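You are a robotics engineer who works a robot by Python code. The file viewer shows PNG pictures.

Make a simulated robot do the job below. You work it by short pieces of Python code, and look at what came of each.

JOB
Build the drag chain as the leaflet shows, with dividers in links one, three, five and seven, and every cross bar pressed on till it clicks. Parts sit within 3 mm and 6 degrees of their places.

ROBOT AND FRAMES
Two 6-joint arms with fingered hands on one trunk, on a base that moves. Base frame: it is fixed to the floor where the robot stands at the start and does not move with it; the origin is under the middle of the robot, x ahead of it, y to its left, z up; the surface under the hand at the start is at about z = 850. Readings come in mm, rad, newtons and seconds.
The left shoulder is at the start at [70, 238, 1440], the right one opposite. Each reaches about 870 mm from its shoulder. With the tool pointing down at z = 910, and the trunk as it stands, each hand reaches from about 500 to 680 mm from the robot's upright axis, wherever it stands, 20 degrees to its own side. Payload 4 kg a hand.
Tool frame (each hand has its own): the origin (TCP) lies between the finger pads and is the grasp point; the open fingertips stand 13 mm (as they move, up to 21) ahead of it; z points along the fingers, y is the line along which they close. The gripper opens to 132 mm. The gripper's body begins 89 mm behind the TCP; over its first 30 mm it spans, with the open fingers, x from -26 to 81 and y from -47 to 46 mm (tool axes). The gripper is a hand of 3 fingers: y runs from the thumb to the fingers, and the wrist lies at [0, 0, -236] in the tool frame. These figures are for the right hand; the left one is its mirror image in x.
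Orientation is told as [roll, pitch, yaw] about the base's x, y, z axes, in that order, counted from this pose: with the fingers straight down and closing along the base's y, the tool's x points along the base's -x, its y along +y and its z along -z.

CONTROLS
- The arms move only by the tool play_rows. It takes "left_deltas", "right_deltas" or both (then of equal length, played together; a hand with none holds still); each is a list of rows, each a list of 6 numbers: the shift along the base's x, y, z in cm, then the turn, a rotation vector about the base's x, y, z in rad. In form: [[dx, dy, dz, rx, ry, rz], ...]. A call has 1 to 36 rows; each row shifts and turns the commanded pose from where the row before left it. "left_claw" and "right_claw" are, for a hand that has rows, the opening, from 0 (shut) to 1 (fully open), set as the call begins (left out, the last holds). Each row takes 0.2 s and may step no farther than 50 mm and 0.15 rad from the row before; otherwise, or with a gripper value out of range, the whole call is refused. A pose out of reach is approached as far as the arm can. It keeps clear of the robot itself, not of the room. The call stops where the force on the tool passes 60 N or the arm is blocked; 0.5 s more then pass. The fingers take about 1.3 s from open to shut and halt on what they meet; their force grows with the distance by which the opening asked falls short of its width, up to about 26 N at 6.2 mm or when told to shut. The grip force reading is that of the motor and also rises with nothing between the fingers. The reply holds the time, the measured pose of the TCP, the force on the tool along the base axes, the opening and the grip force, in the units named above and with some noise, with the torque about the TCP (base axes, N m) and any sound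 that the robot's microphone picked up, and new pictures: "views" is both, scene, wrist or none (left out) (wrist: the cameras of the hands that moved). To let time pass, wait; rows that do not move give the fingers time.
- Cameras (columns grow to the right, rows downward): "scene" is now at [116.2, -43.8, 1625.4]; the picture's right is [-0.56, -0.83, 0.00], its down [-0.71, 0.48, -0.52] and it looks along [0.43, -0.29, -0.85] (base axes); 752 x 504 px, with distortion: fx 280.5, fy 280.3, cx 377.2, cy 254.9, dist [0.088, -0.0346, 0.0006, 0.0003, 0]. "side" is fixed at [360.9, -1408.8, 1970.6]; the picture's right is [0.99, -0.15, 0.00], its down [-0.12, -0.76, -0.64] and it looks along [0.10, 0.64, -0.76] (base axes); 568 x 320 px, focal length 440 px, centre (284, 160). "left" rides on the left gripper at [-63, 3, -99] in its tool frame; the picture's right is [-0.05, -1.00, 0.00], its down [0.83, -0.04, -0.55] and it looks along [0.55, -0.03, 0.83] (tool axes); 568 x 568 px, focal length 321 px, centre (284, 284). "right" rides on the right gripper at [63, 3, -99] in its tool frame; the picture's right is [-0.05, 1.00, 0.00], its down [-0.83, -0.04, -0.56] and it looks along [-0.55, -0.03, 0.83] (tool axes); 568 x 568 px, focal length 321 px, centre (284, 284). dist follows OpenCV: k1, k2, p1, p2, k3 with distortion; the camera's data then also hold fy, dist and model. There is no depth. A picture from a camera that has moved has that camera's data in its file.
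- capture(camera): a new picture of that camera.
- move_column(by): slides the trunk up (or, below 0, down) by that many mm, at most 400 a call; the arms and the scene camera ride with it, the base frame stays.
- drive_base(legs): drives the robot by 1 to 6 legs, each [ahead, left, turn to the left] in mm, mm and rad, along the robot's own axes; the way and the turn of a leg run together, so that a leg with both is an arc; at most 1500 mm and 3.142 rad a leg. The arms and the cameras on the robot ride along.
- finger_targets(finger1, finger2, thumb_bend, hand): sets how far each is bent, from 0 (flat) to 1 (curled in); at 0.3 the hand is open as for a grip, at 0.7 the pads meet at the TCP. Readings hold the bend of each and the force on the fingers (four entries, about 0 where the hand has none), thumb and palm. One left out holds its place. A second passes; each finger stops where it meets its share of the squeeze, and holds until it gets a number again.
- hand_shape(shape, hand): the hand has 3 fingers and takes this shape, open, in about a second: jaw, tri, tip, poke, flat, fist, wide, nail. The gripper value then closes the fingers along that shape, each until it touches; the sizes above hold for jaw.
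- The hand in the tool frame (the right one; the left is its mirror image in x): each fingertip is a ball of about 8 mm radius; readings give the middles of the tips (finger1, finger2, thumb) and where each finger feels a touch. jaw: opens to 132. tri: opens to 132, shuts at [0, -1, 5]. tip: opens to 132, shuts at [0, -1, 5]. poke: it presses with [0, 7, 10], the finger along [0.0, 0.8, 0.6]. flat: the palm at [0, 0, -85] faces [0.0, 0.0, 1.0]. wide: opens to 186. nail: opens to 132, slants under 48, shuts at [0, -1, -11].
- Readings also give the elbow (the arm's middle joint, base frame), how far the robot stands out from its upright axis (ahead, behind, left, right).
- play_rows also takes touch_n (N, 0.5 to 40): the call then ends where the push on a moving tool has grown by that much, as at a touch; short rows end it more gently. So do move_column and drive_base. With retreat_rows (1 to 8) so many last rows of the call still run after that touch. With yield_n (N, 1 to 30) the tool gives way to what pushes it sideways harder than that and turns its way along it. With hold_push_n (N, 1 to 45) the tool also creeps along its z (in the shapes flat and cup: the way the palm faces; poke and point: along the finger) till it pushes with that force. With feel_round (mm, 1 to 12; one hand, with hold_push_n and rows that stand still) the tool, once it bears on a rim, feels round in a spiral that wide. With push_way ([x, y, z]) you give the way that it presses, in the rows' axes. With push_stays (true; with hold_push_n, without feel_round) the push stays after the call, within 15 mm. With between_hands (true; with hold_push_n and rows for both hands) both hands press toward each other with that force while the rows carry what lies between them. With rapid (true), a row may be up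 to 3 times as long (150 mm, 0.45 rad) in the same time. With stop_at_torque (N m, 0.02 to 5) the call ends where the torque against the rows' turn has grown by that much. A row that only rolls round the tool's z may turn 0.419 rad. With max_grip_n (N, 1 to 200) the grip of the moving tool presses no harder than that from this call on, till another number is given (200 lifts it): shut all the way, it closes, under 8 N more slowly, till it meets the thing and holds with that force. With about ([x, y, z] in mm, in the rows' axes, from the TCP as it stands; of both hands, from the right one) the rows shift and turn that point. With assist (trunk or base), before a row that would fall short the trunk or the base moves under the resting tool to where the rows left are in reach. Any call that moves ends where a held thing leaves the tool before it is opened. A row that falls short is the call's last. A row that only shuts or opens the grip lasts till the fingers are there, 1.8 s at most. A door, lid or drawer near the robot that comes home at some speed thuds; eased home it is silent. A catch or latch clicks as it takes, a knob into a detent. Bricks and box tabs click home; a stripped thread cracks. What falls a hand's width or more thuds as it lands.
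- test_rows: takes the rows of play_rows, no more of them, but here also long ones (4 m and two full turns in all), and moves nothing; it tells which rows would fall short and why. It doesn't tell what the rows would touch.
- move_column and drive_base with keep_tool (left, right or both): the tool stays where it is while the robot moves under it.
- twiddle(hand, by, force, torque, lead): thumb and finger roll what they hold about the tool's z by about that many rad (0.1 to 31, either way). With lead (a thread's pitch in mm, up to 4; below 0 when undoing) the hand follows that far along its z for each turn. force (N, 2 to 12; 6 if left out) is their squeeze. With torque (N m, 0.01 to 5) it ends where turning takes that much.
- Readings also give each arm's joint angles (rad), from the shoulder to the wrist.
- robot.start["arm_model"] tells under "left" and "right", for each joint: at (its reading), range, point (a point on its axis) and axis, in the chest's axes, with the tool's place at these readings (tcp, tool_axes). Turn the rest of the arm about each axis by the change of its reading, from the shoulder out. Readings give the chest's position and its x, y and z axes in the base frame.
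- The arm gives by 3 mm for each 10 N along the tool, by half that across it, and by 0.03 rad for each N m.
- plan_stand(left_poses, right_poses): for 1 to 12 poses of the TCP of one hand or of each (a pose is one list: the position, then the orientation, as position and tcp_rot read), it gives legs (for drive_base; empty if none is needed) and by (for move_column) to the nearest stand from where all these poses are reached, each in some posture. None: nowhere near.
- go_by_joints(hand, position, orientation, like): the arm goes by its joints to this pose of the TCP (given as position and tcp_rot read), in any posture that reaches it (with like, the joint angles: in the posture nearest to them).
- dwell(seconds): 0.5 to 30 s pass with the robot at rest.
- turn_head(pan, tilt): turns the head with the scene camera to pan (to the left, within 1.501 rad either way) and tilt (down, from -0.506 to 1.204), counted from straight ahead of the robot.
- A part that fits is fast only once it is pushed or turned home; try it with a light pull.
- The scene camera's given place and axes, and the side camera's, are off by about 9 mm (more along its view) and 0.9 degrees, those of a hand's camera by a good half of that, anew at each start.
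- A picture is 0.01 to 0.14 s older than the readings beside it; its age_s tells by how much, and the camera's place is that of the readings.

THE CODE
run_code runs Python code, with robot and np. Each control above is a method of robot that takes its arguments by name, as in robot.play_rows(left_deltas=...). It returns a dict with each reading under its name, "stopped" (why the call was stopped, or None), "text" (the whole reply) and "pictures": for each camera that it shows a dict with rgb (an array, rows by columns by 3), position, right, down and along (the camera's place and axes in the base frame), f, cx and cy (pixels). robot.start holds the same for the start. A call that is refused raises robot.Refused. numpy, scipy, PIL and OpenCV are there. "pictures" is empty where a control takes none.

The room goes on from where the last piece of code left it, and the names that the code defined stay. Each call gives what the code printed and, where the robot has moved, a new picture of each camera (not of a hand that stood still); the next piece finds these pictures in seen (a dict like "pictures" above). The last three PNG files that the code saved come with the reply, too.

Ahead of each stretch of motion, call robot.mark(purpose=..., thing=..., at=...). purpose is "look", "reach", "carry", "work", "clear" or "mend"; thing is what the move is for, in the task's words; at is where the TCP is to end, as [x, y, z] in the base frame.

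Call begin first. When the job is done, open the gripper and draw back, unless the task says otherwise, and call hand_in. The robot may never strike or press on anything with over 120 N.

Request:
begin()

```text
The code runs in /workdir/runs/start0.
clock: 0.0
left_position: [656.9, 237.0, 1081.6]
left_tcp_rot: [0.002, 0.0, 0.0]
left_force: [0.2, 0.2, -0.2]
left_moment: [0.03, -0.01, 0.04]
left_grip_width: 131.9
left_gripper_force: 0.1
left_shape: jaw
left_bend: [0.3, 0.3, 0.3]
left_finger forces: [0.0, 0.0, 0.1, 0.1, 0.1, 0.1]
left_fingertips: [[-11.6, 74.3, 5.3], [12.1, 74.3, 4.8], [-0.3, -74.7, 4.1]]
left_joint angles: [0.909, 0.0, 0.0, 0.927, 0.0, -1.834, 1.571]
left_elbow: [340.8, 241.9, 1267.2]
right_position: [356.0, -381.6, 1132.0]
right_tcp_rot: [0.0, 0.0, -0.001]
right_force: [-0.1, 0.3, -0.2]
right_moment: [0.0, -0.01, 0.03]
right_grip_width: 132.1
right_gripper_force: 0.1
right_shape: jaw
right_bend: [0.3, 0.3, 0.3]
right_finger forces: [0.0, 0.1, 0.1, 0.1, 0.0, 0.1]
right_fingertips: [[13.5, 73.8, 4.3], [-12.4, 73.5, 5.0], [-0.5, -74.5, 4.4]]
right_joint angles: [-0.22, 1.524, 0.0, 2.26, 1.393, -1.431, -0.874]
right_elbow: [94.8, -556.4, 1418.0]
trunk travel left (down, up): [-885.0, 55.0]
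robot x, y, heading: [-2.6, -4.1, -0.006]
stands out: [744.0, 235.0, 320.0, 629.0]
chest position: [4.2, -1.7, 1439.1]
chest axes: [[1.0, 0.0, -0.0027], [0.0, 1.0, 0.001], [0.0027, -0.001, 1.0]]
head pan, tilt: [-0.599, 1.021]
at 0 s; pictures: scene, right, left, side
```

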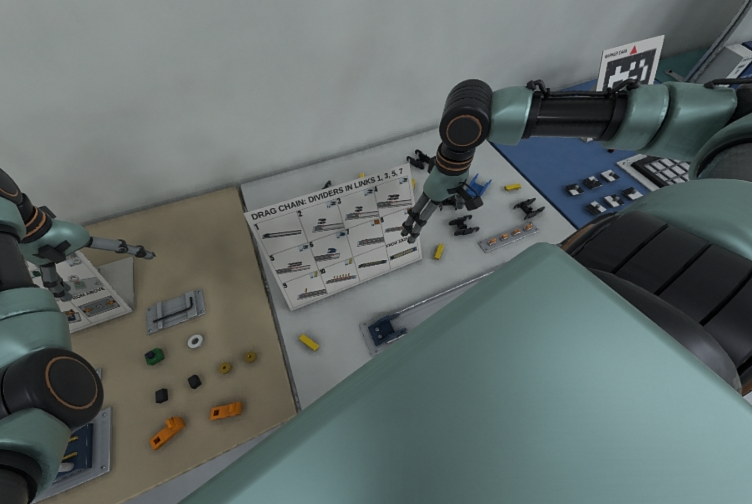

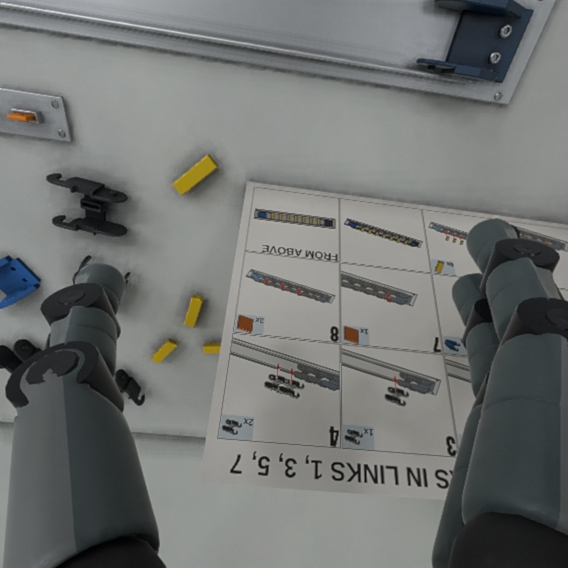

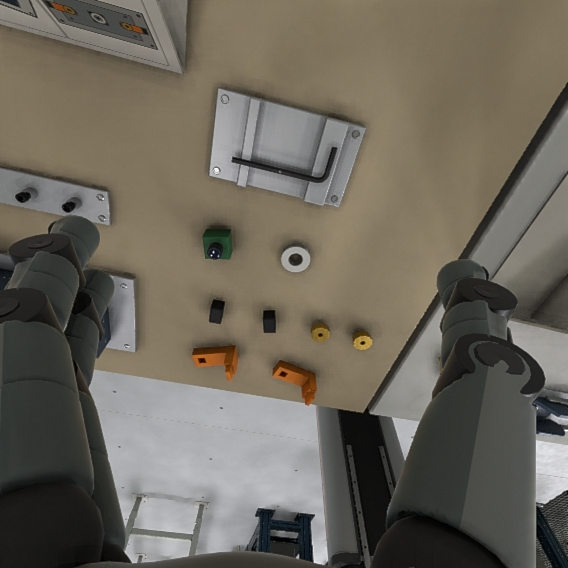

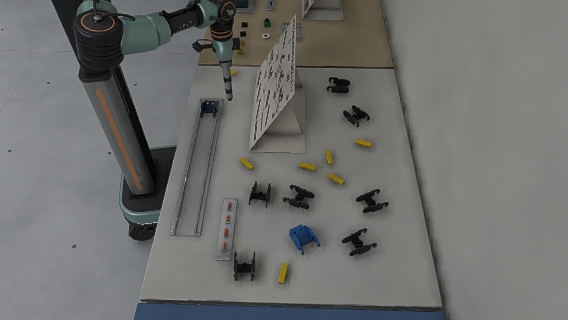

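```python
import cv2, os, json
from PIL import Image
print(os.getcwd())
st=robot.start
print(st.keys())
for k,v in st['pictures'].items():
    print(k,{a:(b if a!='rgb' else b.shape) for a,b in v.items()})
print(st['arm_model'])
def save(img,name,box=None,scale=1):
    if isinstance(img,dict): img=img['rgb']
    if box is not None:
        x0,y0,x1,y1=box; img=img[y0:y1,x0:x1]
    img=cv2.resize(np.ascontiguousarray(img),None,fx=scale,fy=scale,interpolation=cv2.INTER_CUBIC)
    Image.fromarray(img).save(name)
P=st['pictures']
save(P['scene'],'a.png',(230,130,570,370),4)
save(np.rot90(P['right']['rgb'],2),'b.png',(0,50,420,420),3)
save(P['side'],'c.png',(130,50,450,320),4)
```

```text
/workdir/runs/start0
dict_keys(['stopped', 'text', 'clock', 'left_position', 'left_tcp_rot', 'left_force', 'left_moment', 'left_grip_width', 'left_gripper_force', 'left_shape', 'left_bend', 'left_finger forces', 'left_fingertips', 'left_joint angles', 'left_elbow', 'right_position', 'right_tcp_rot', 'right_force', 'right_moment', 'right_grip_width', 'right_gripper_force', 'right_shape', 'right_bend', 'right_finger forces', 'right_fingertips', 'right_joint angles', 'right_elbow', 'trunk travel left (down, up)', 'robot x, y, heading', 'stands out', 'chest position', 'chest axes', 'head pan, tilt', 'pictures', 'arm_model'])
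scene {'position': array([ 116.2,  -43.8, 1625.4]), 'right': array([-5.638e-01, -8.259e-01,  7.000e-04]), 'down': array([-0.7057,  0.4814, -0.5198]), 'along': array([ 0.429 , -0.2936, -0.8543]), 'f': 280.5, 'cx': 377.2, 'cy': 254.9, 'fy': 280.3, 'dist': array([ 0.088 , -0.0346,  0.0006,  0.0003,  0.    ]), 'model': 'radial', 'age_s': 0.101, 'rgb': (504, 752, 3)}
right {'position': array([ 294.2, -379.4, 1230.9]), 'right': array([5.040e-02, 9.987e-01, 6.000e-04]), 'down': array([ 0.8313, -0.0422,  0.5542]), 'along': array([ 0.5534, -0.0275, -0.8324]), 'f': 321.4, 'cx': 284.0, 'cy': 284.0, 'age_s': 0.096, 'rgb': (568, 568, 3)}
left {'position': array([ 719. ,  239.3, 1179.6]), 'right': array([ 0.0521, -0.9986, -0.0015]), 'down': array([-0.8294, -0.044 ,  0.5569]), 'along': array([-0.5562, -0.0278, -0.8306]), 'f': 321.4, 'cx': 284.0, 'cy': 284.0, 'age_s': 0.079, 'rgb': (568, 568, 3)}
side {'position': array([  360.9, -1408.8,  1970.6]), 'right': array([ 0.9885, -0.1513,  0.    ]), 'down': array([-0.1156, -0.7557, -0.6446]), 'along': array([ 0.0975,  0.6372, -0.7645]), 'f': 439.6, 'cx': 284.0, 'cy': 160.0, 'age_s': 0.089, 'rgb': (320, 568, 3)}
{'left': {'at': [0.90862, 0.0, 0.0, 0.92694, 0.0, -1.83417, 1.5708], 'range': [[-1.15192, 2.96706], [-0.40143, 2.56563], [0.0, 0.0], [0.03491, 2.51327], [-2.86234, 2.86234], [-2.00713, 2.00713], [-3.00197, 3.00197]], 'point': [[66.2, 169.2, 0.5], [66.2, 239.0, 0.4], [142.2, 239.0, -58.5], [337.8, 238.9, -172.4], [443.1, 238.9, -174.5], [650.0, 239.0, -117.8], [650.2, 238.9, -172.8]], 'axis': [[0.0, -1.0, 0.001], [0.6127, 0.0008, 0.7903], [0.0, 0.0, 0.0], [0.0, -1.0, 0.0009], [-0.9644, -0.0003, -0.2644], [0.0, -1.0, 0.0009], [-0.0042, 0.0009, 1.0]], 'slides': [False, False, False, False, False, False, False], 'tcp': [651.0, 238.7, -354.2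], 'tool_axes': [[-1.0, 0.0, -0.0042], [0.0, 1.0, -0.0009], [0.0042, -0.0009, -1.0]]}, 'right': {'at': [-0.21904, 1.5235, 0.0, 2.26055, 1.3933, -1.43117, -0.87371], 'range': [[-1.15192, 2.96706], [-0.40143, 2.56563], [0.0, 0.0], [0.03491, 2.51327], [-2.86234, 2.86234], [-2.00713, 2.00713], [-3.00197, 3.00197]], 'point': [[66.2, -166.5, 0.8], [66.2, -236.3, 0.8], [65.2, -332.4, -3.5], [92.1, -556.5, -20.1], [187.2, -515.4, -39.0], [350.2, -379.1, -68.4], [350.4, -379.2, -123.4]], 'axis': [[0.0, -1.0, 0.001], [-0.9767, 0.0002, 0.2147], [0.0, 0.0, 0.0], [0.2145, -0.0463, 0.9756], [0.7599, 0.6355, -0.1369], [0.6419, -0.7668, 0.0035], [0.004, -0.0013, -1.0]], 'slides': [False, False, False, False, False, False, False], 'tcp': [351.2, -379.4, -304.7], 'tool_axes': [[-1.0, 0.0002, -0.004], [0.0002, 1.0, -0.0013], [0.004, -0.0013, -1.0]]}}
at 0 s; pictures: a.png, b.png, c.png
```

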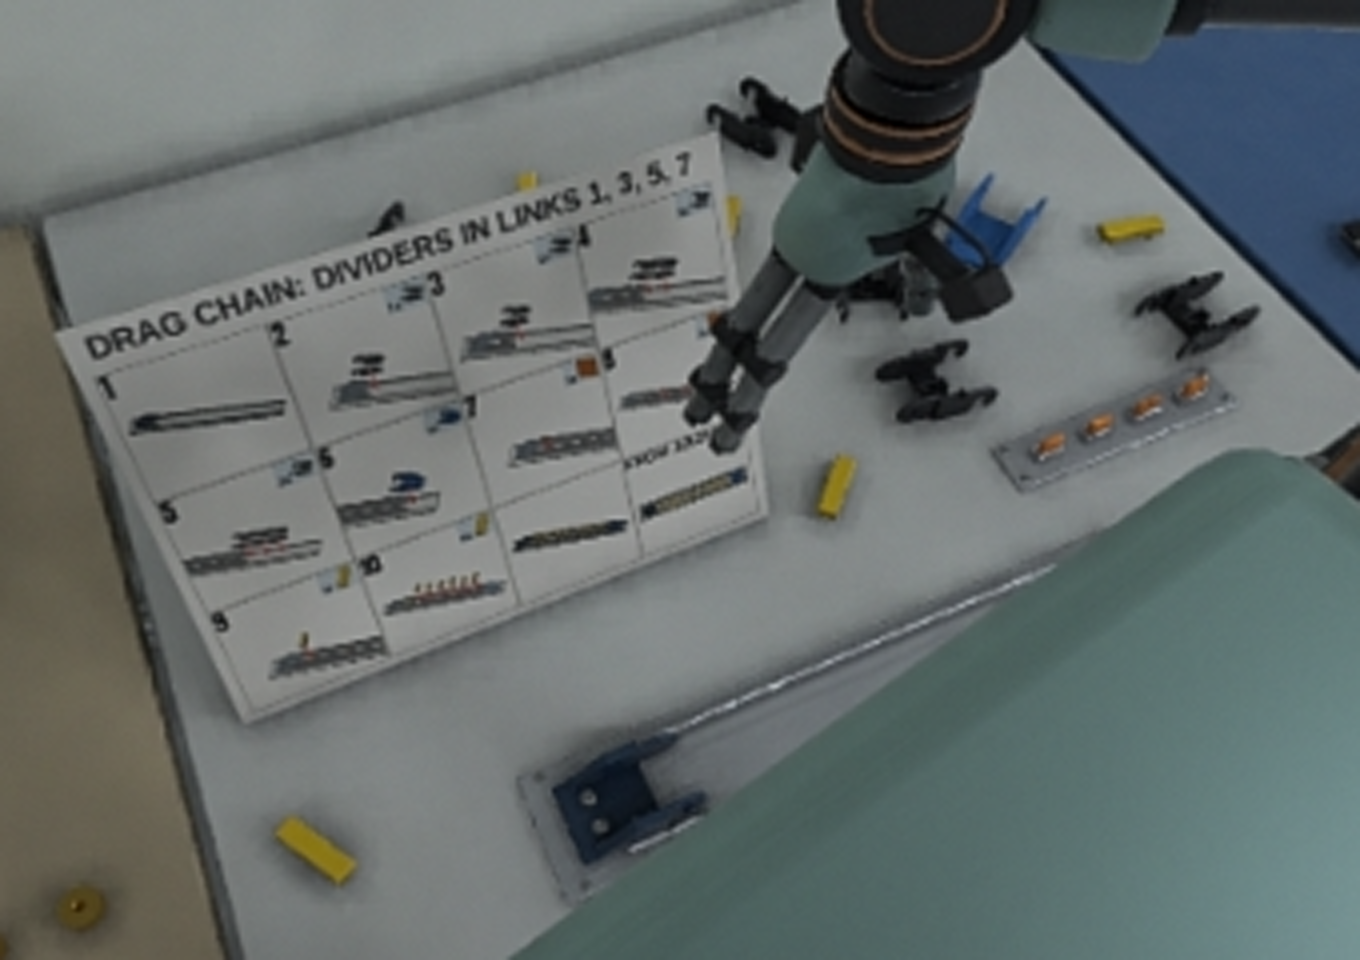

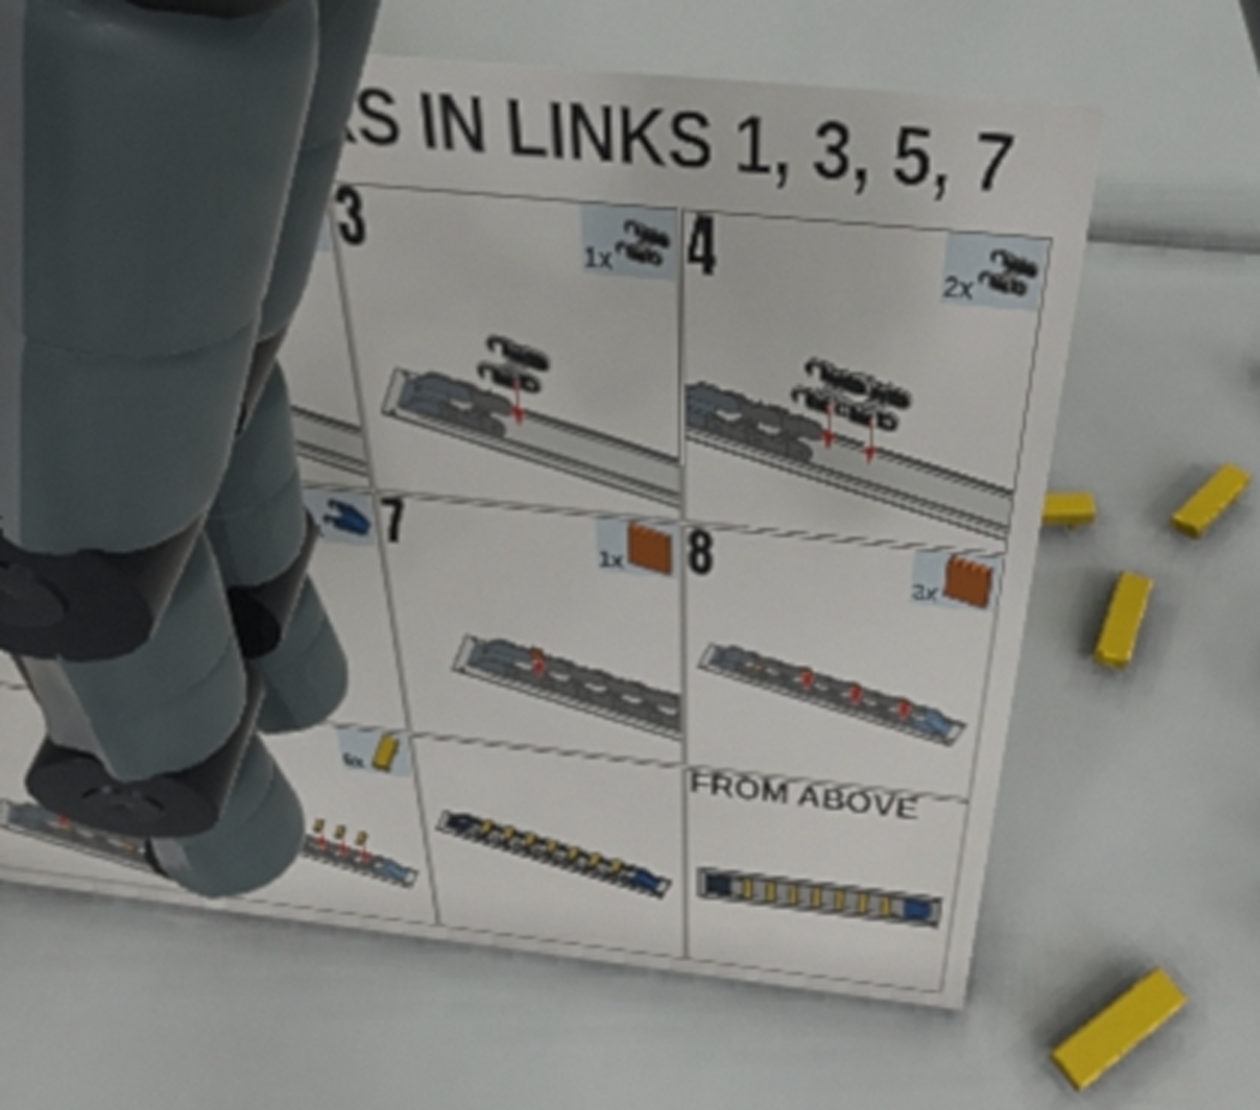

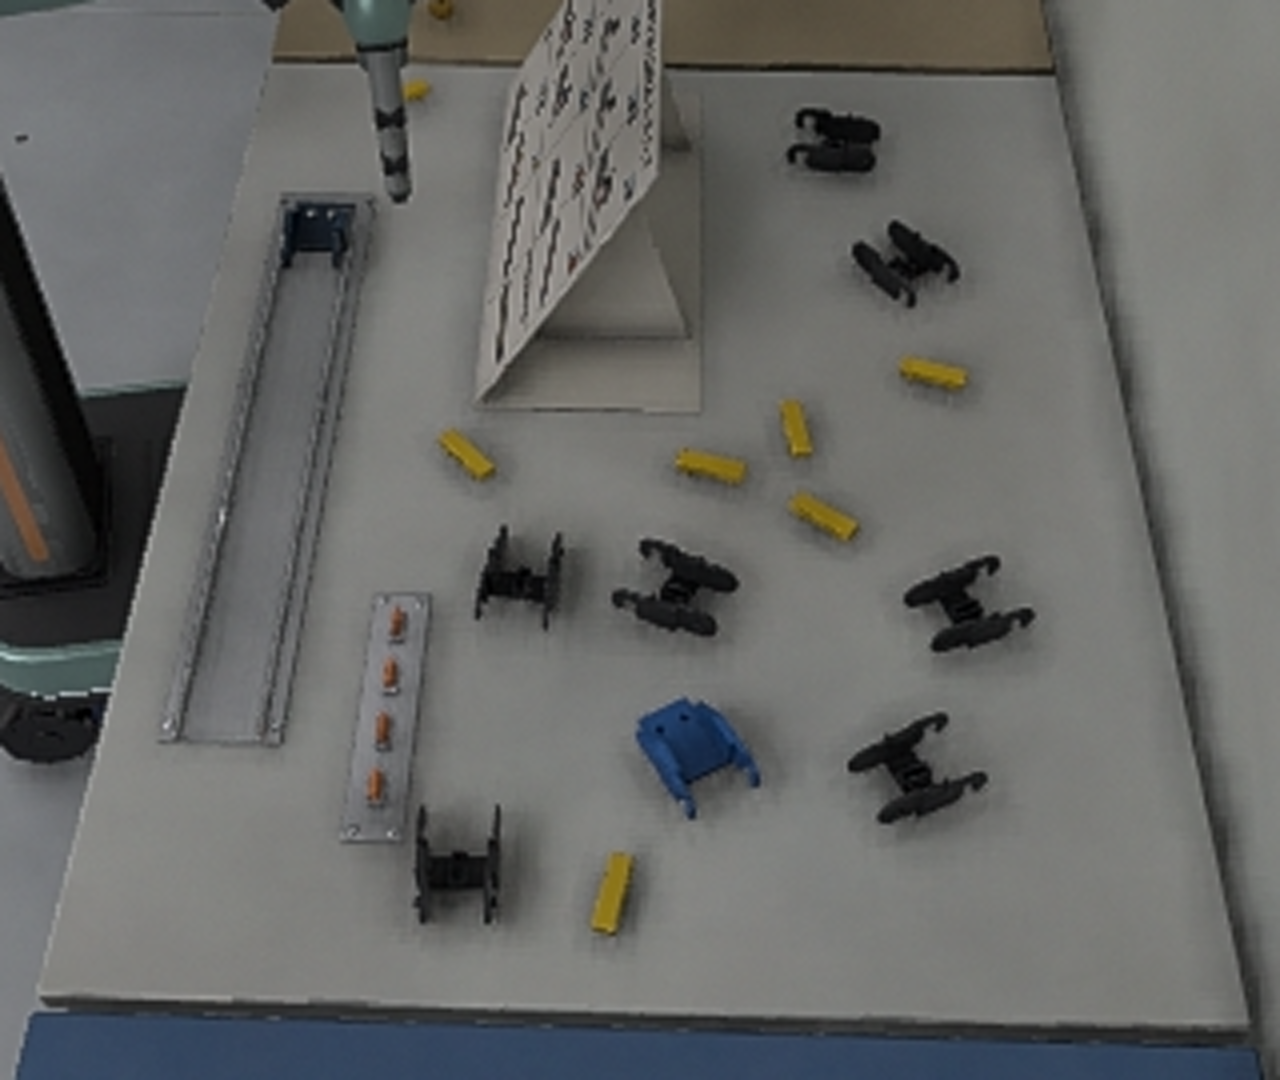

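```python
from scipy.spatial.transform import Rotation as Rot
def ray(pic,u,v):
    f=pic['f']; fy=pic.get('fy',f)
    if 'dist' in pic:
        K=np.array([[f,0,pic['cx']],[0,fy,pic['cy']],[0,0,1]])
        p=cv2.undistortPoints(np.array([[[u,v]]],float),K,np.array(pic['dist'],float))[0,0]
    else: p=[(u-pic['cx'])/f,(v-pic['cy'])/fy]
    d=np.array(pic['right'])*p[0]+np.array(pic['down'])*p[1]+np.array(pic['along'])
    return np.array(pic['position'],float),d/np.linalg.norm(d)
def onz(pic,u,v,z=850):
    o,d=ray(pic,u,v); return o+d*(z-o[2])/d[2]
def proj(pic,X):
    X=np.atleast_2d(np.array(X,float))-np.array(pic['position'])
    x=X@np.array(pic['right']); y=X@np.array(pic['down']); z=X@np.array(pic['along'])
    x=x/z;y=y/z
    if 'dist' in pic:
        k1,k2,p1,p2,k3=pic['dist']; r2=x*x+y*y; r=1+k1*r2+k2*r2*r2+k3*r2**3
        x,y=x*r+2*p1*x*y+p2*(r2+2*x*x), y*r+p1*(r2+2*y*y)+2*p2*x*y
    return np.c_[x*pic['f']+pic['cx'],y*pic.get('fy',pic['f'])+pic['cy']]
def tri(obs):
    A=np.zeros((3,3));b=np.zeros(3)
    for pic,u,v in obs:
        o,d=ray(pic,u,v); M=np.eye(3)-np.outer(d,d); A+=M;b+=M@o
    X=np.linalg.solve(A,b)
    return X,[np.round(proj(p,X)[0]-[u,v],1) for p,u,v in obs]
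def ortho(pic,x0,x1,y0,y1,z=850,s=1.0,grid=50):
    # image up = +x, image right = -y
    xs=np.arange(x1,x0,-1/s); ys=np.arange(y1,y0,-1/s)
    X,Y=np.meshgrid(xs,ys,indexing='ij')
    uv=proj(pic,np.c_[X.ravel(),Y.ravel(),np.full(X.size,z)]).reshape(X.shape+(2,)).astype(np.float32)
    im=cv2.remap(np.ascontiguousarray(pic['rgb']),uv[...,0],uv[...,1],cv2.INTER_CUBIC)
    if grid:
        ov=im.copy()
        for x in range(int(np.ceil(x0/grid))*grid,int(x1),grid):
            r=int(round((x1-x)*s)); cv2.line(ov,(0,r),(im.shape[1],r),(255,0,0),1)
        for y in range(int(np.ceil(y0/grid))*grid,int(y1),grid):
            c=int(round((y1-y)*s)); cv2.line(ov,(c,0),(c,im.shape[0]),(255,0,0),1)
        im=cv2.addWeighted(im,0.75,ov,0.25,0)
        for x in range(int(np.ceil(x0/grid))*grid,int(x1),grid):
            r=int(round((x1-x)*s)); cv2.putText(im,str(x),(2,r-2),0,0.4,(255,255,0),1)
        for y in range(int(np.ceil(y0/grid))*grid,int(y1),grid):
            c=int(round((y1-y)*s)); cv2.putText(im,str(y),(c+2,12),0,0.4,(255,255,0),1)
    return im
np.set_printoptions(precision=2,suppress=True,linewidth=150)
save(ortho(P['side'],100,900,-1050,50,850,1.2),'a.png')
save(ortho(P['scene'],100,900,-1050,50,850,1.2),'b.png')
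save(ortho(P['right'],100,900,-1050,50,850,1.2),'c.png')
```

```text
at 0 s; pictures: a.png, b.png, c.png
```

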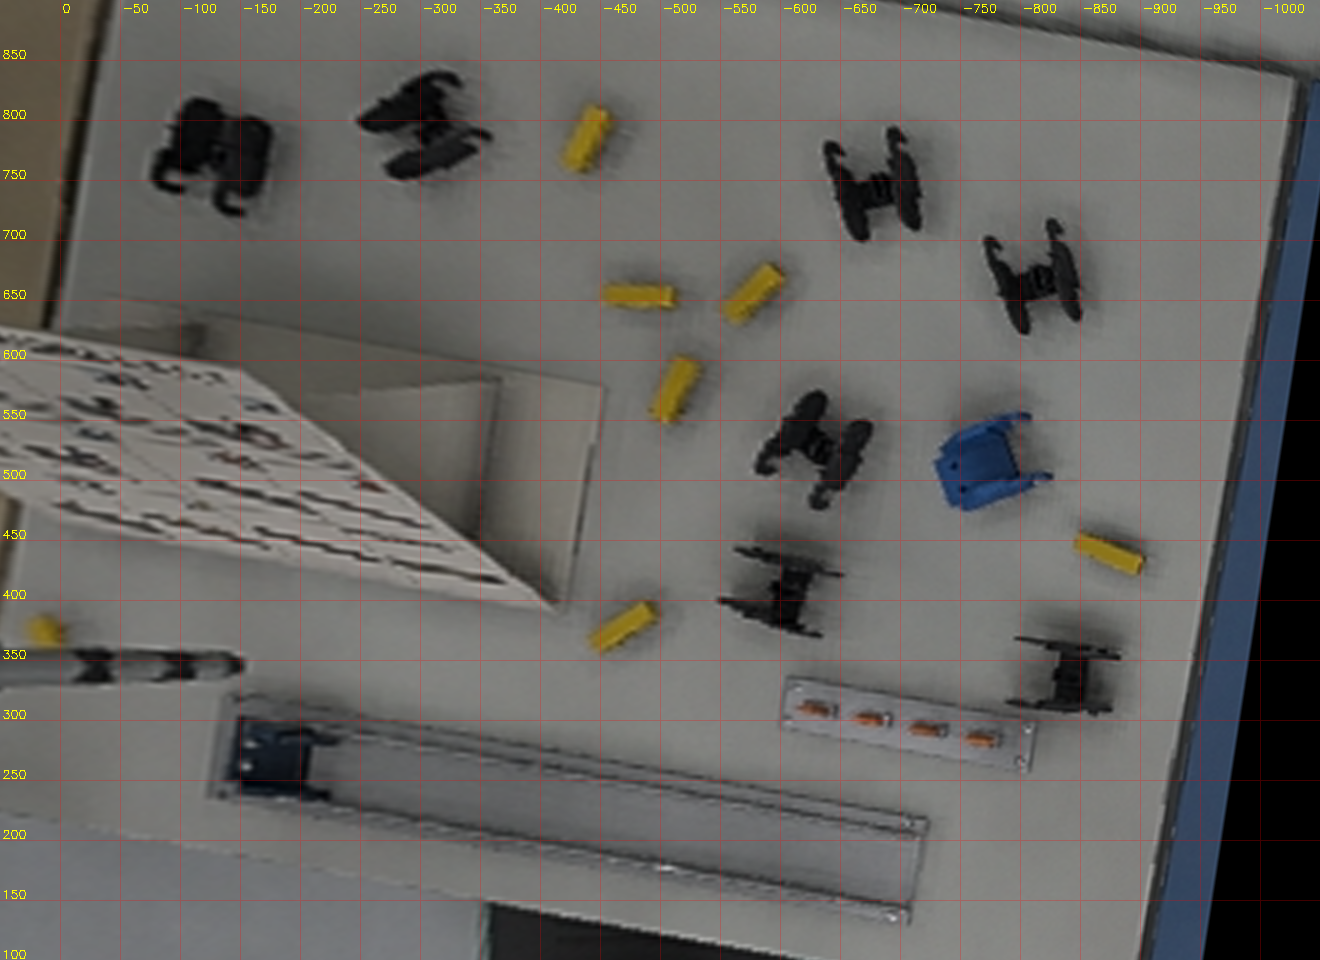

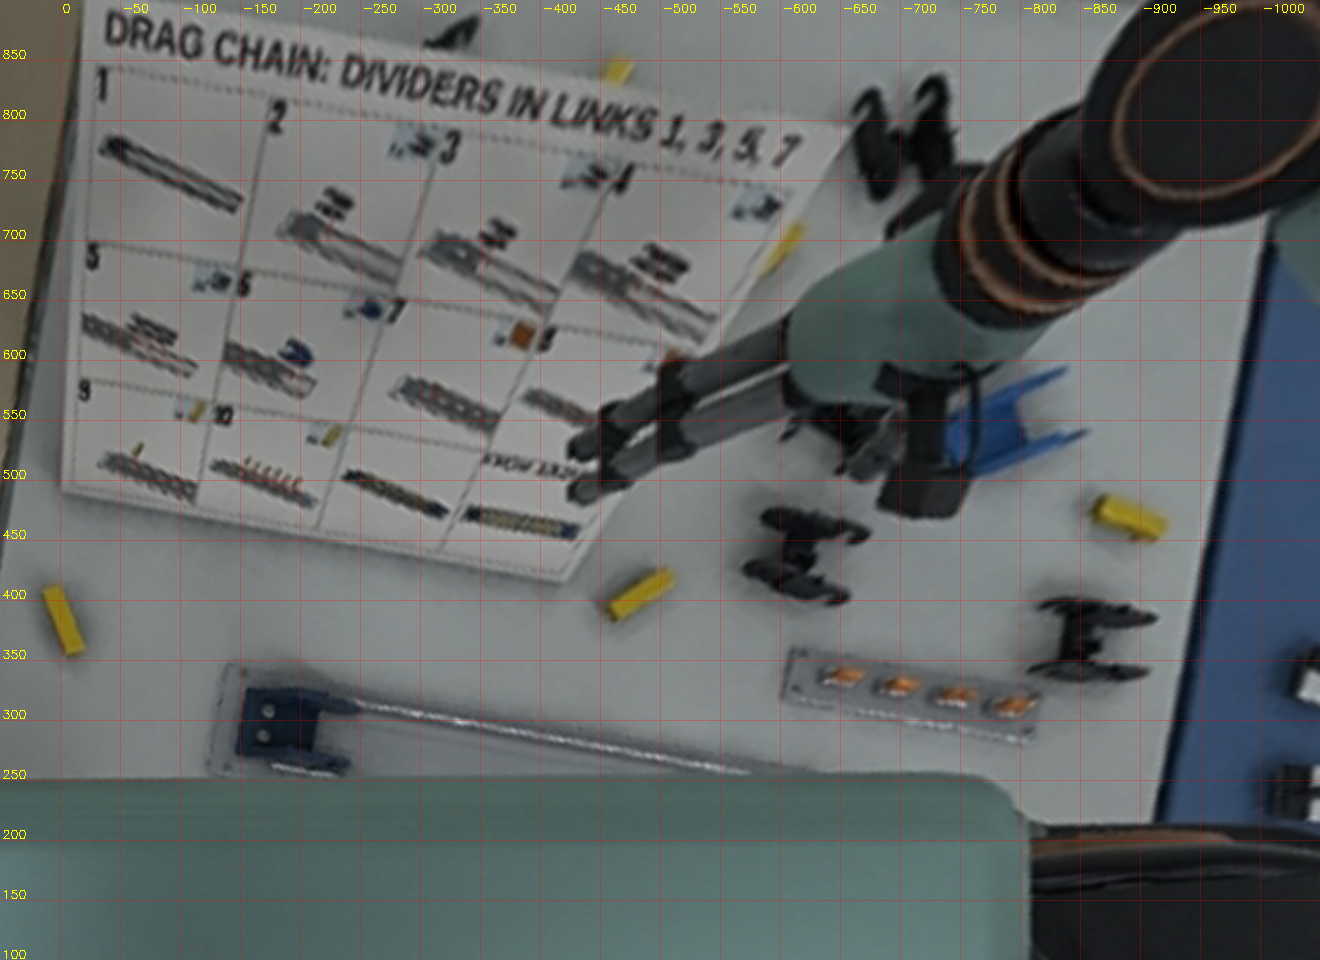

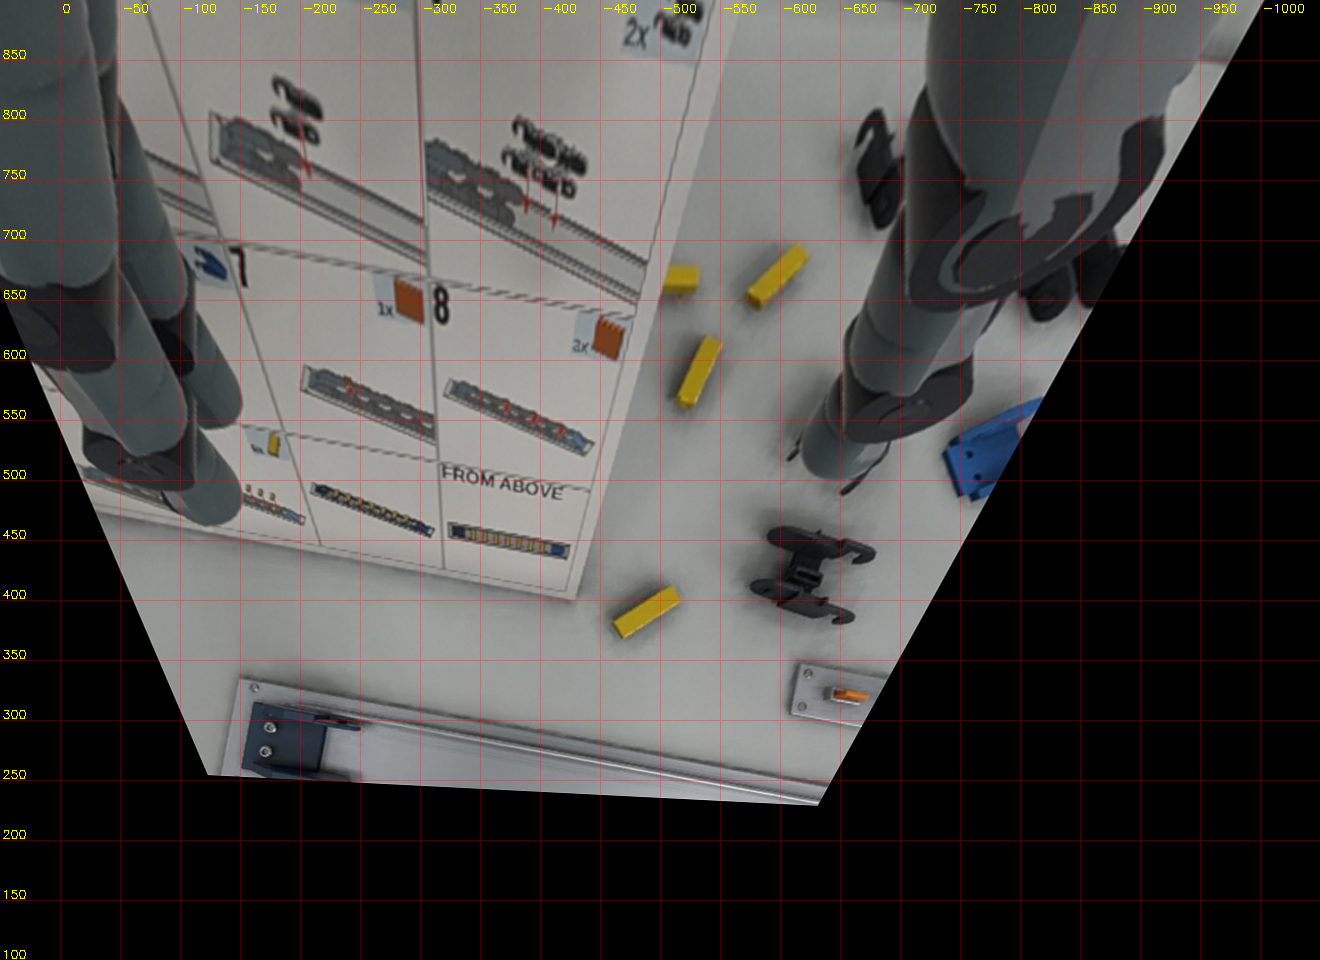

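```python
def cap(cam,n=1):
    ims=[]
    for i in range(n):
        r=robot.capture(camera=cam)
        p=r['pictures'][cam]; ims.append(p)
    q=dict(ims[-1]); q['rgb']=np.clip(np.mean([p['rgb'].astype(float) for p in ims],0)+0.5,0,255).astype(np.uint8)
    q['f32']=np.mean([p['rgb'].astype(np.float32) for p in ims],0)
    for k in ['position','right','down','along']:
        q[k]=np.mean([p[k] for p in ims],0)
    return q
def gam(img,g=0.6):
    if isinstance(img,dict): img=img.get('f32',img['rgb'])
    return np.clip(255*(np.array(img,float)/255)**g,0,255).astype(np.uint8)
r=robot.capture(camera='right'); print(r.keys(), r['text'])
R0=cap('right',6)
save(gam(R0,0.5),'a.png',(30,150,150,260),9)
save(gam(R0,0.6),'b.png',(400,0,568,110),7)
save(np.rot90(R0['rgb'],2),'c.png',(110,100,360,370),5)
```

```text
dict_keys(['stopped', 'text', 'taken', 'pictures']) taken
at 0 s; pictures: a.png, b.png, c.png
```

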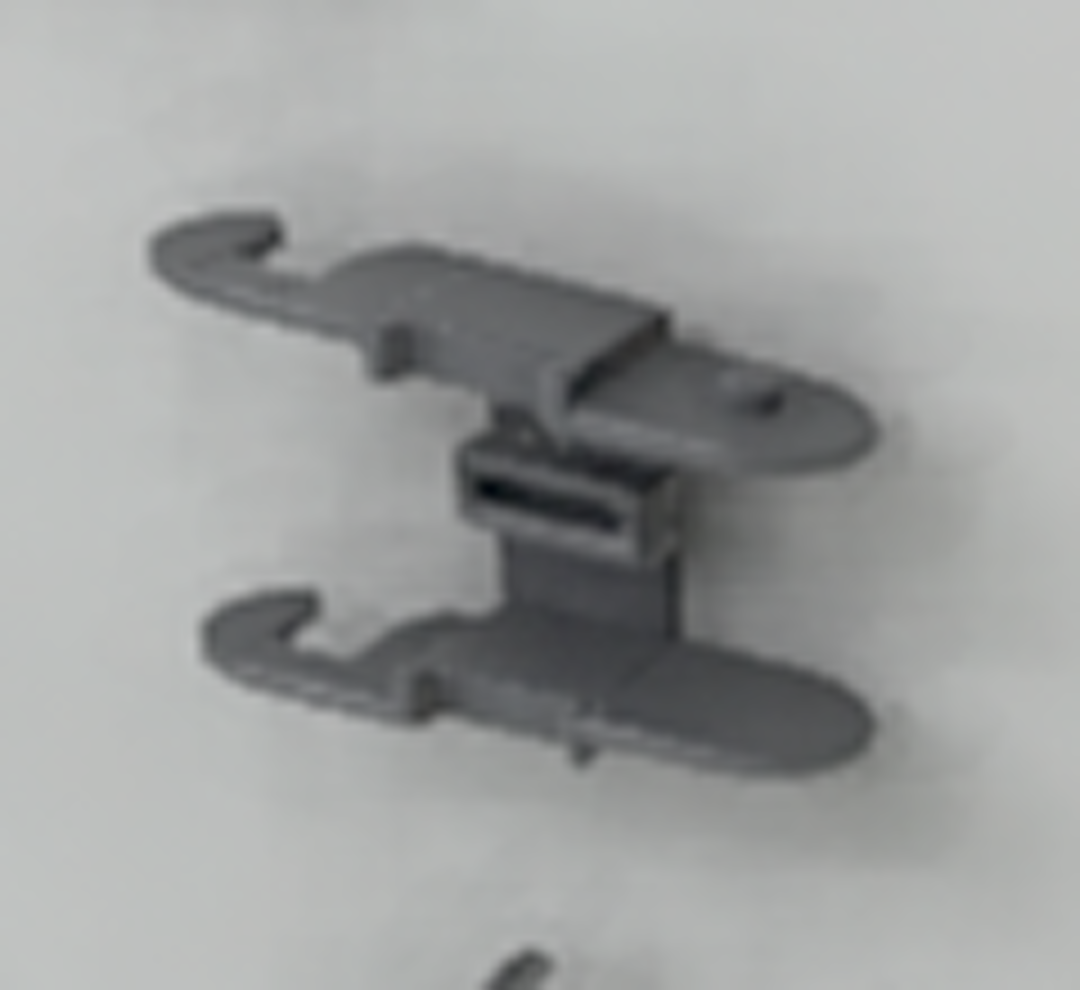

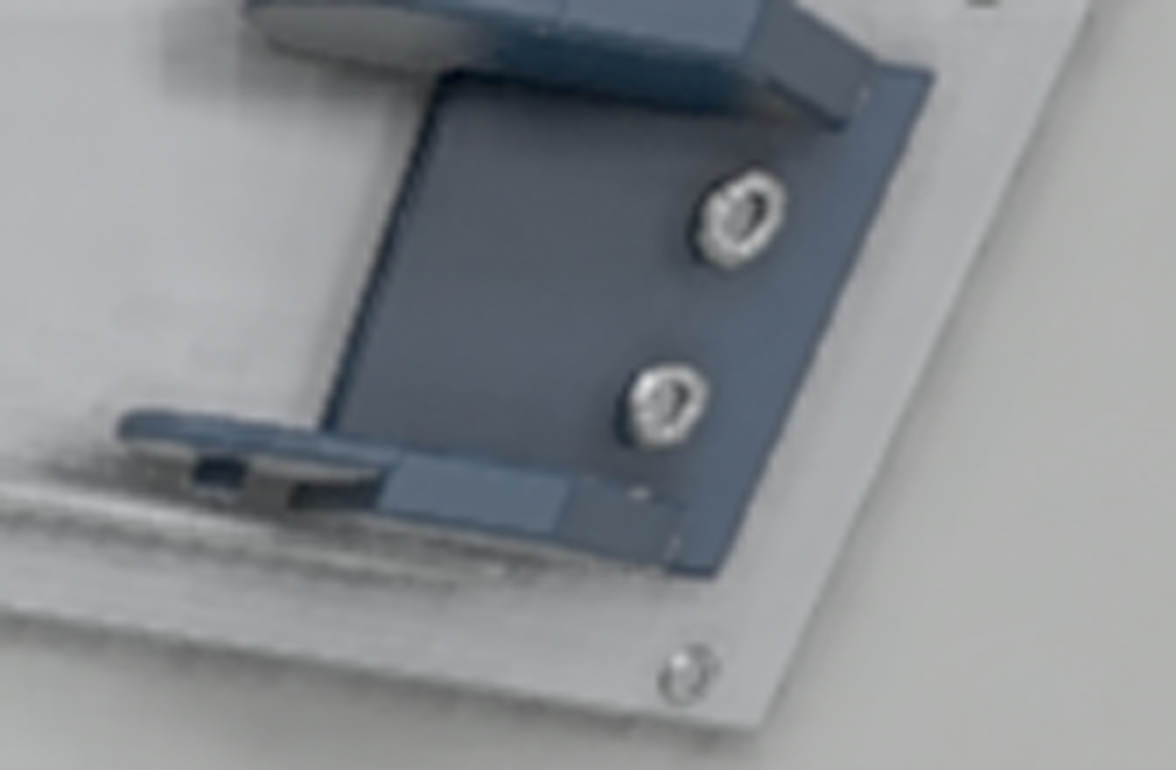

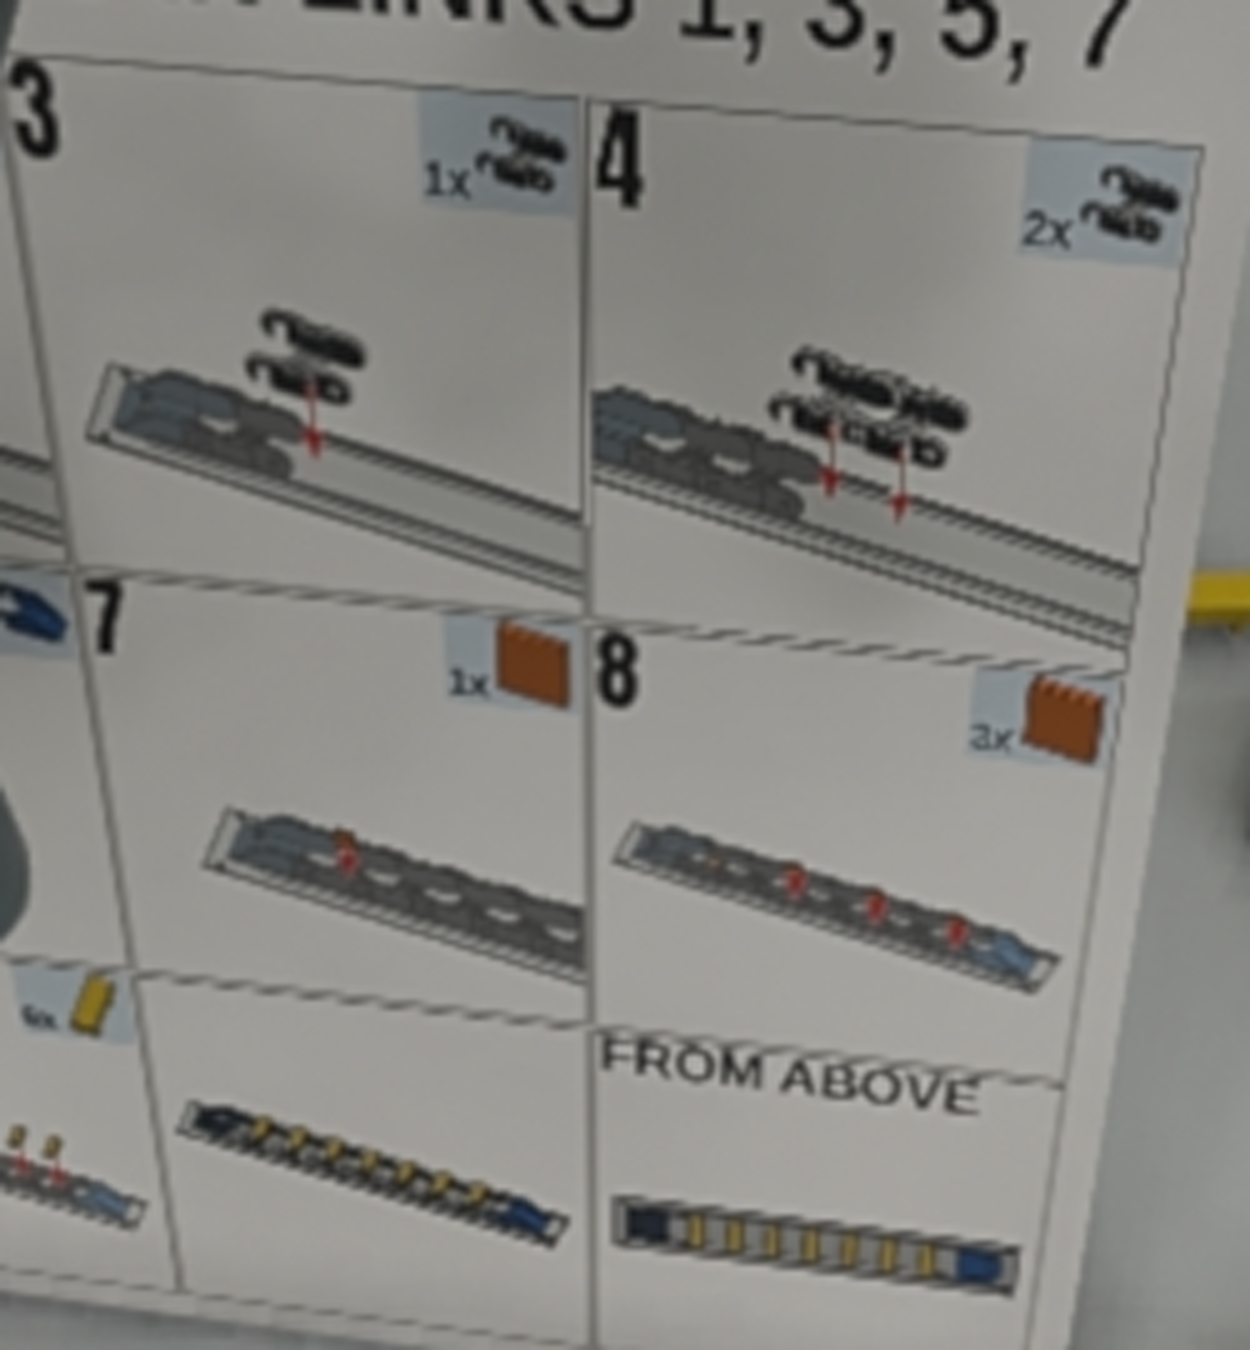

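```python
AM=st['arm_model']
def fk(hand,q,full=False):
    m=AM[hand]; T=np.eye(4); pts=[]
    for i in range(7):
        a=np.array(m['axis'][i],float); p=np.array(m['point'][i],float)
        pts.append(T[:3,:3]@p+T[:3,3])
        if np.linalg.norm(a)<0.5: continue
        a/=np.linalg.norm(a)
        R=Rot.from_rotvec(a*(q[i]-m['at'][i])).as_matrix()
        E=np.eye(4);E[:3,:3]=R;E[:3,3]=p-R@p
        T=T@E
    pos=T[:3,:3]@np.array(m['tcp'])+T[:3,3]
    R=T[:3,:3]@np.array(m['tool_axes']).T
    return (pos,R,np.array(pts)) if full else (pos,R)
R00=np.diag([-1.,1,-1])
def Rtool(rpy): return Rot.from_euler('xyz',rpy).as_matrix()@R00
from scipy.optimize import least_squares
idx=[0,1,3,4,5,6]
def ik(hand,pos,R,q0):
    m=AM[hand]; lo=np.array(m['range'])[idx,0]; hi=np.array(m['range'])[idx,1]
    def f(x):
        q=np.zeros(7);q[idx]=x
        p,Rr=fk(hand,q)
        return np.r_[p-pos,200*Rot.from_matrix(Rr@R.T).as_rotvec()]
    s=least_squares(f,np.clip(np.array(q0)[idx],lo+1e-3,hi-1e-3),bounds=(lo,hi),max_nfev=40)
    q=np.zeros(7);q[idx]=s.x
    return q,np.linalg.norm(s.fun)
q0=st['right_joint angles']
for dz in [0,-100,-200]:
    print('trunk',dz)
    for x in range(250,760,50):
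        s=''
        for y in range(200,-801,-100):
            best=None
            for qq in [q0,[0.6,0.3,0,1.2,0.3,-1.5,0]]:
                q,e=ik('right',np.array([x,y,875-1439-dz]),Rtool([0,0,0]),qq)
                if e<2: best=q;break
            s+= '     .      ' if best is None else '%4.1f/%4.1f/%3.1f'%(best[5],best[6],best[3])
            s+=' '
        print(x,s)
print(tri([(P['scene'],409.5,163.2),(P['side'],295,93),(R0,200.5,481)]))
print(tri([(P['scene'],421.5,259.5),(P['side'],249,151),(R0,246,181.5)]))
```

```text
trunk 0
250      .            .            .            .       -1.5/-1.7/2.1 -1.5/-1.4/2.0 -1.3/-1.3/1.9 -1.0/-1.4/1.7 -0.9/-1.8/1.4 -1.0/-2.2/0.9      .       
300      .            .            .            .       -1.6/-1.6/2.0 -1.6/-1.5/1.9 -1.4/-1.4/1.8 -1.2/-1.5/1.6 -1.1/-1.8/1.3 -1.2/-2.3/0.7      .       
350      .            .            .            .       -1.6/-1.6/1.8 -1.6/-1.5/1.8 -1.5/-1.5/1.7 -1.3/-1.6/1.5 -1.2/-1.9/1.1 -1.2/-2.4/0.4      .       
400      .            .            .       -1.6/-1.6/1.6 -1.6/-1.6/1.7 -1.6/-1.6/1.7 -1.5/-1.6/1.6 -1.4/-1.7/1.3 -1.3/-2.0/1.0      .            .       
450      .            .            .       -1.6/-1.5/1.4 -1.6/-1.6/1.5 -1.6/-1.6/1.5 -1.5/-1.7/1.4 -1.4/-1.8/1.1 -1.3/-2.1/0.6      .            .       
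500      .            .            .       -1.5/-1.5/1.2 -1.6/-1.5/1.3 -1.6/-1.6/1.3 -1.5/-1.7/1.1 -1.4/-1.9/0.8      .            .            .       
550      .            .       -1.3/-1.2/0.5 -1.4/-1.4/0.9 -1.5/-1.5/1.0 -1.5/-1.6/1.0 -1.4/-1.8/0.8 -1.1/-2.0/0.2      .            .            .       
600      .            .            .       -1.1/-1.3/0.2 -1.3/-1.5/0.6 -1.3/-1.7/0.5      .            .            .            .            .       
650      .            .            .            .            .            .            .            .            .            .            .       
700      .            .            .            .            .            .            .            .            .            .            .       
750      .            .            .            .            .            .            .            .            .            .            .       
trunk -100
250      .            .            .            .       -1.8/-1.8/2.4 -1.7/-1.2/2.4      .            .            .            .       -1.3/-2.6/0.4 
300      .            .            .            .       -1.9/-1.7/2.2 -1.8/-1.3/2.2 -1.4/-1.1/2.1      .            .       -1.1/-2.0/1.1      .       
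350      .            .            .            .       -1.9/-1.7/2.1 -1.9/-1.4/2.1 -1.6/-1.3/2.0 -1.3/-1.4/1.8 -1.2/-1.7/1.5 -1.3/-2.1/1.0      .       
400      .            .            .            .       -1.9/-1.6/2.0 -1.9/-1.5/1.9 -1.7/-1.4/1.8 -1.5/-1.5/1.6 -1.5/-1.8/1.3 -1.4/-2.2/0.7      .       
450      .            .            .            .       -1.9/-1.6/1.8 -1.9/-1.5/1.8 -1.8/-1.5/1.6 -1.6/-1.7/1.4 -1.5/-1.9/1.1      .            .       
500      .            .            .       -1.8/-1.5/1.5 -1.9/-1.6/1.6 -1.9/-1.6/1.6 -1.8/-1.6/1.4 -1.7/-1.8/1.2 -1.5/-2.0/0.8      .            .       
550      .            .            .       -1.7/-1.5/1.2 -1.8/-1.5/1.3 -1.8/-1.6/1.3 -1.7/-1.7/1.2 -1.6/-1.9/0.9      .            .            .       
600      .            .       -1.5/-1.2/0.6 -1.6/-1.4/0.9 -1.7/-1.5/1.0 -1.7/-1.6/1.0 -1.6/-1.8/0.9 -1.4/-2.0/0.3      .            .            .       
650      .            .            .       -1.3/-1.4/0.2 -1.5/-1.5/0.6 -1.5/-1.7/0.5      .            .            .            .            .       
700      .            .            .            .            .            .            .            .            .            .            .       
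750      .            .            .            .            .            .            .            .            .            .            .       
trunk -200
250      .            .            .            .            .            .            .            .            .            .            .       
300      .            .            .            .            .       -2.0/-1.0/2.4      .            .            .            .       -1.5/-2.5/0.6 
350      .            .            .            .            .            .       -1.5/-1.0/2.2      .            .       -1.2/-2.0/1.2      .       
400      .            .            .            .            .            .       -1.9/-1.2/2.0 -1.6/-1.4/1.8 -1.5/-1.7/1.5 -1.6/-2.1/1.0      .       
450      .            .            .            .            .            .       -2.0/-1.4/1.8 -1.8/-1.5/1.6 -1.7/-1.8/1.3 -1.6/-2.2/0.7      .       
500      .            .            .            .            .            .            .       -1.9/-1.7/1.4 -1.8/-1.9/1.0      .            .       
550      .            .            .       -2.0/-1.5/1.4      .            .       -2.0/-1.6/1.4 -1.9/-1.8/1.2 -1.7/-2.1/0.7      .            .       
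600      .            .            .       -1.9/-1.4/1.2 -2.0/-1.5/1.3 -2.0/-1.6/1.2 -1.9/-1.7/1.1 -1.7/-1.9/0.8      .            .            .       
650      .            .            .       -1.7/-1.4/0.8 -1.8/-1.5/0.9 -1.8/-1.6/0.9 -1.7/-1.8/0.7      .            .            .            .       
700      .            .            .            .            .            .            .            .            .            .            .       
750      .            .            .            .            .            .            .            .            .            .            .       
(array([ 545.58, -448.86, 1116.73]), [array([3.1, 2.1]), array([ 1.8, -0.3]), array([6.2, 5.4])])
(array([ 400.17, -421.74,  856.  ]), [array([3.6, 1. ]), array([ 2.3, -0.5]), array([5.9, 0.6])])
at 0 s; pictures: none, as the robot has not moved
```

```python
S0=cap('side',6); L0=cap('left',4); C0=cap('scene',4)
save(gam(S0,0.7),'a.png',(0,0,284,320),4)
save(gam(L0,0.7),'b.png',(60,360,568,568),2.6)
save(gam(C0,0.8),'c.png',(0,150,376,504),3)
```

```text
at 0 s; pictures: a.png, b.png, c.png
```

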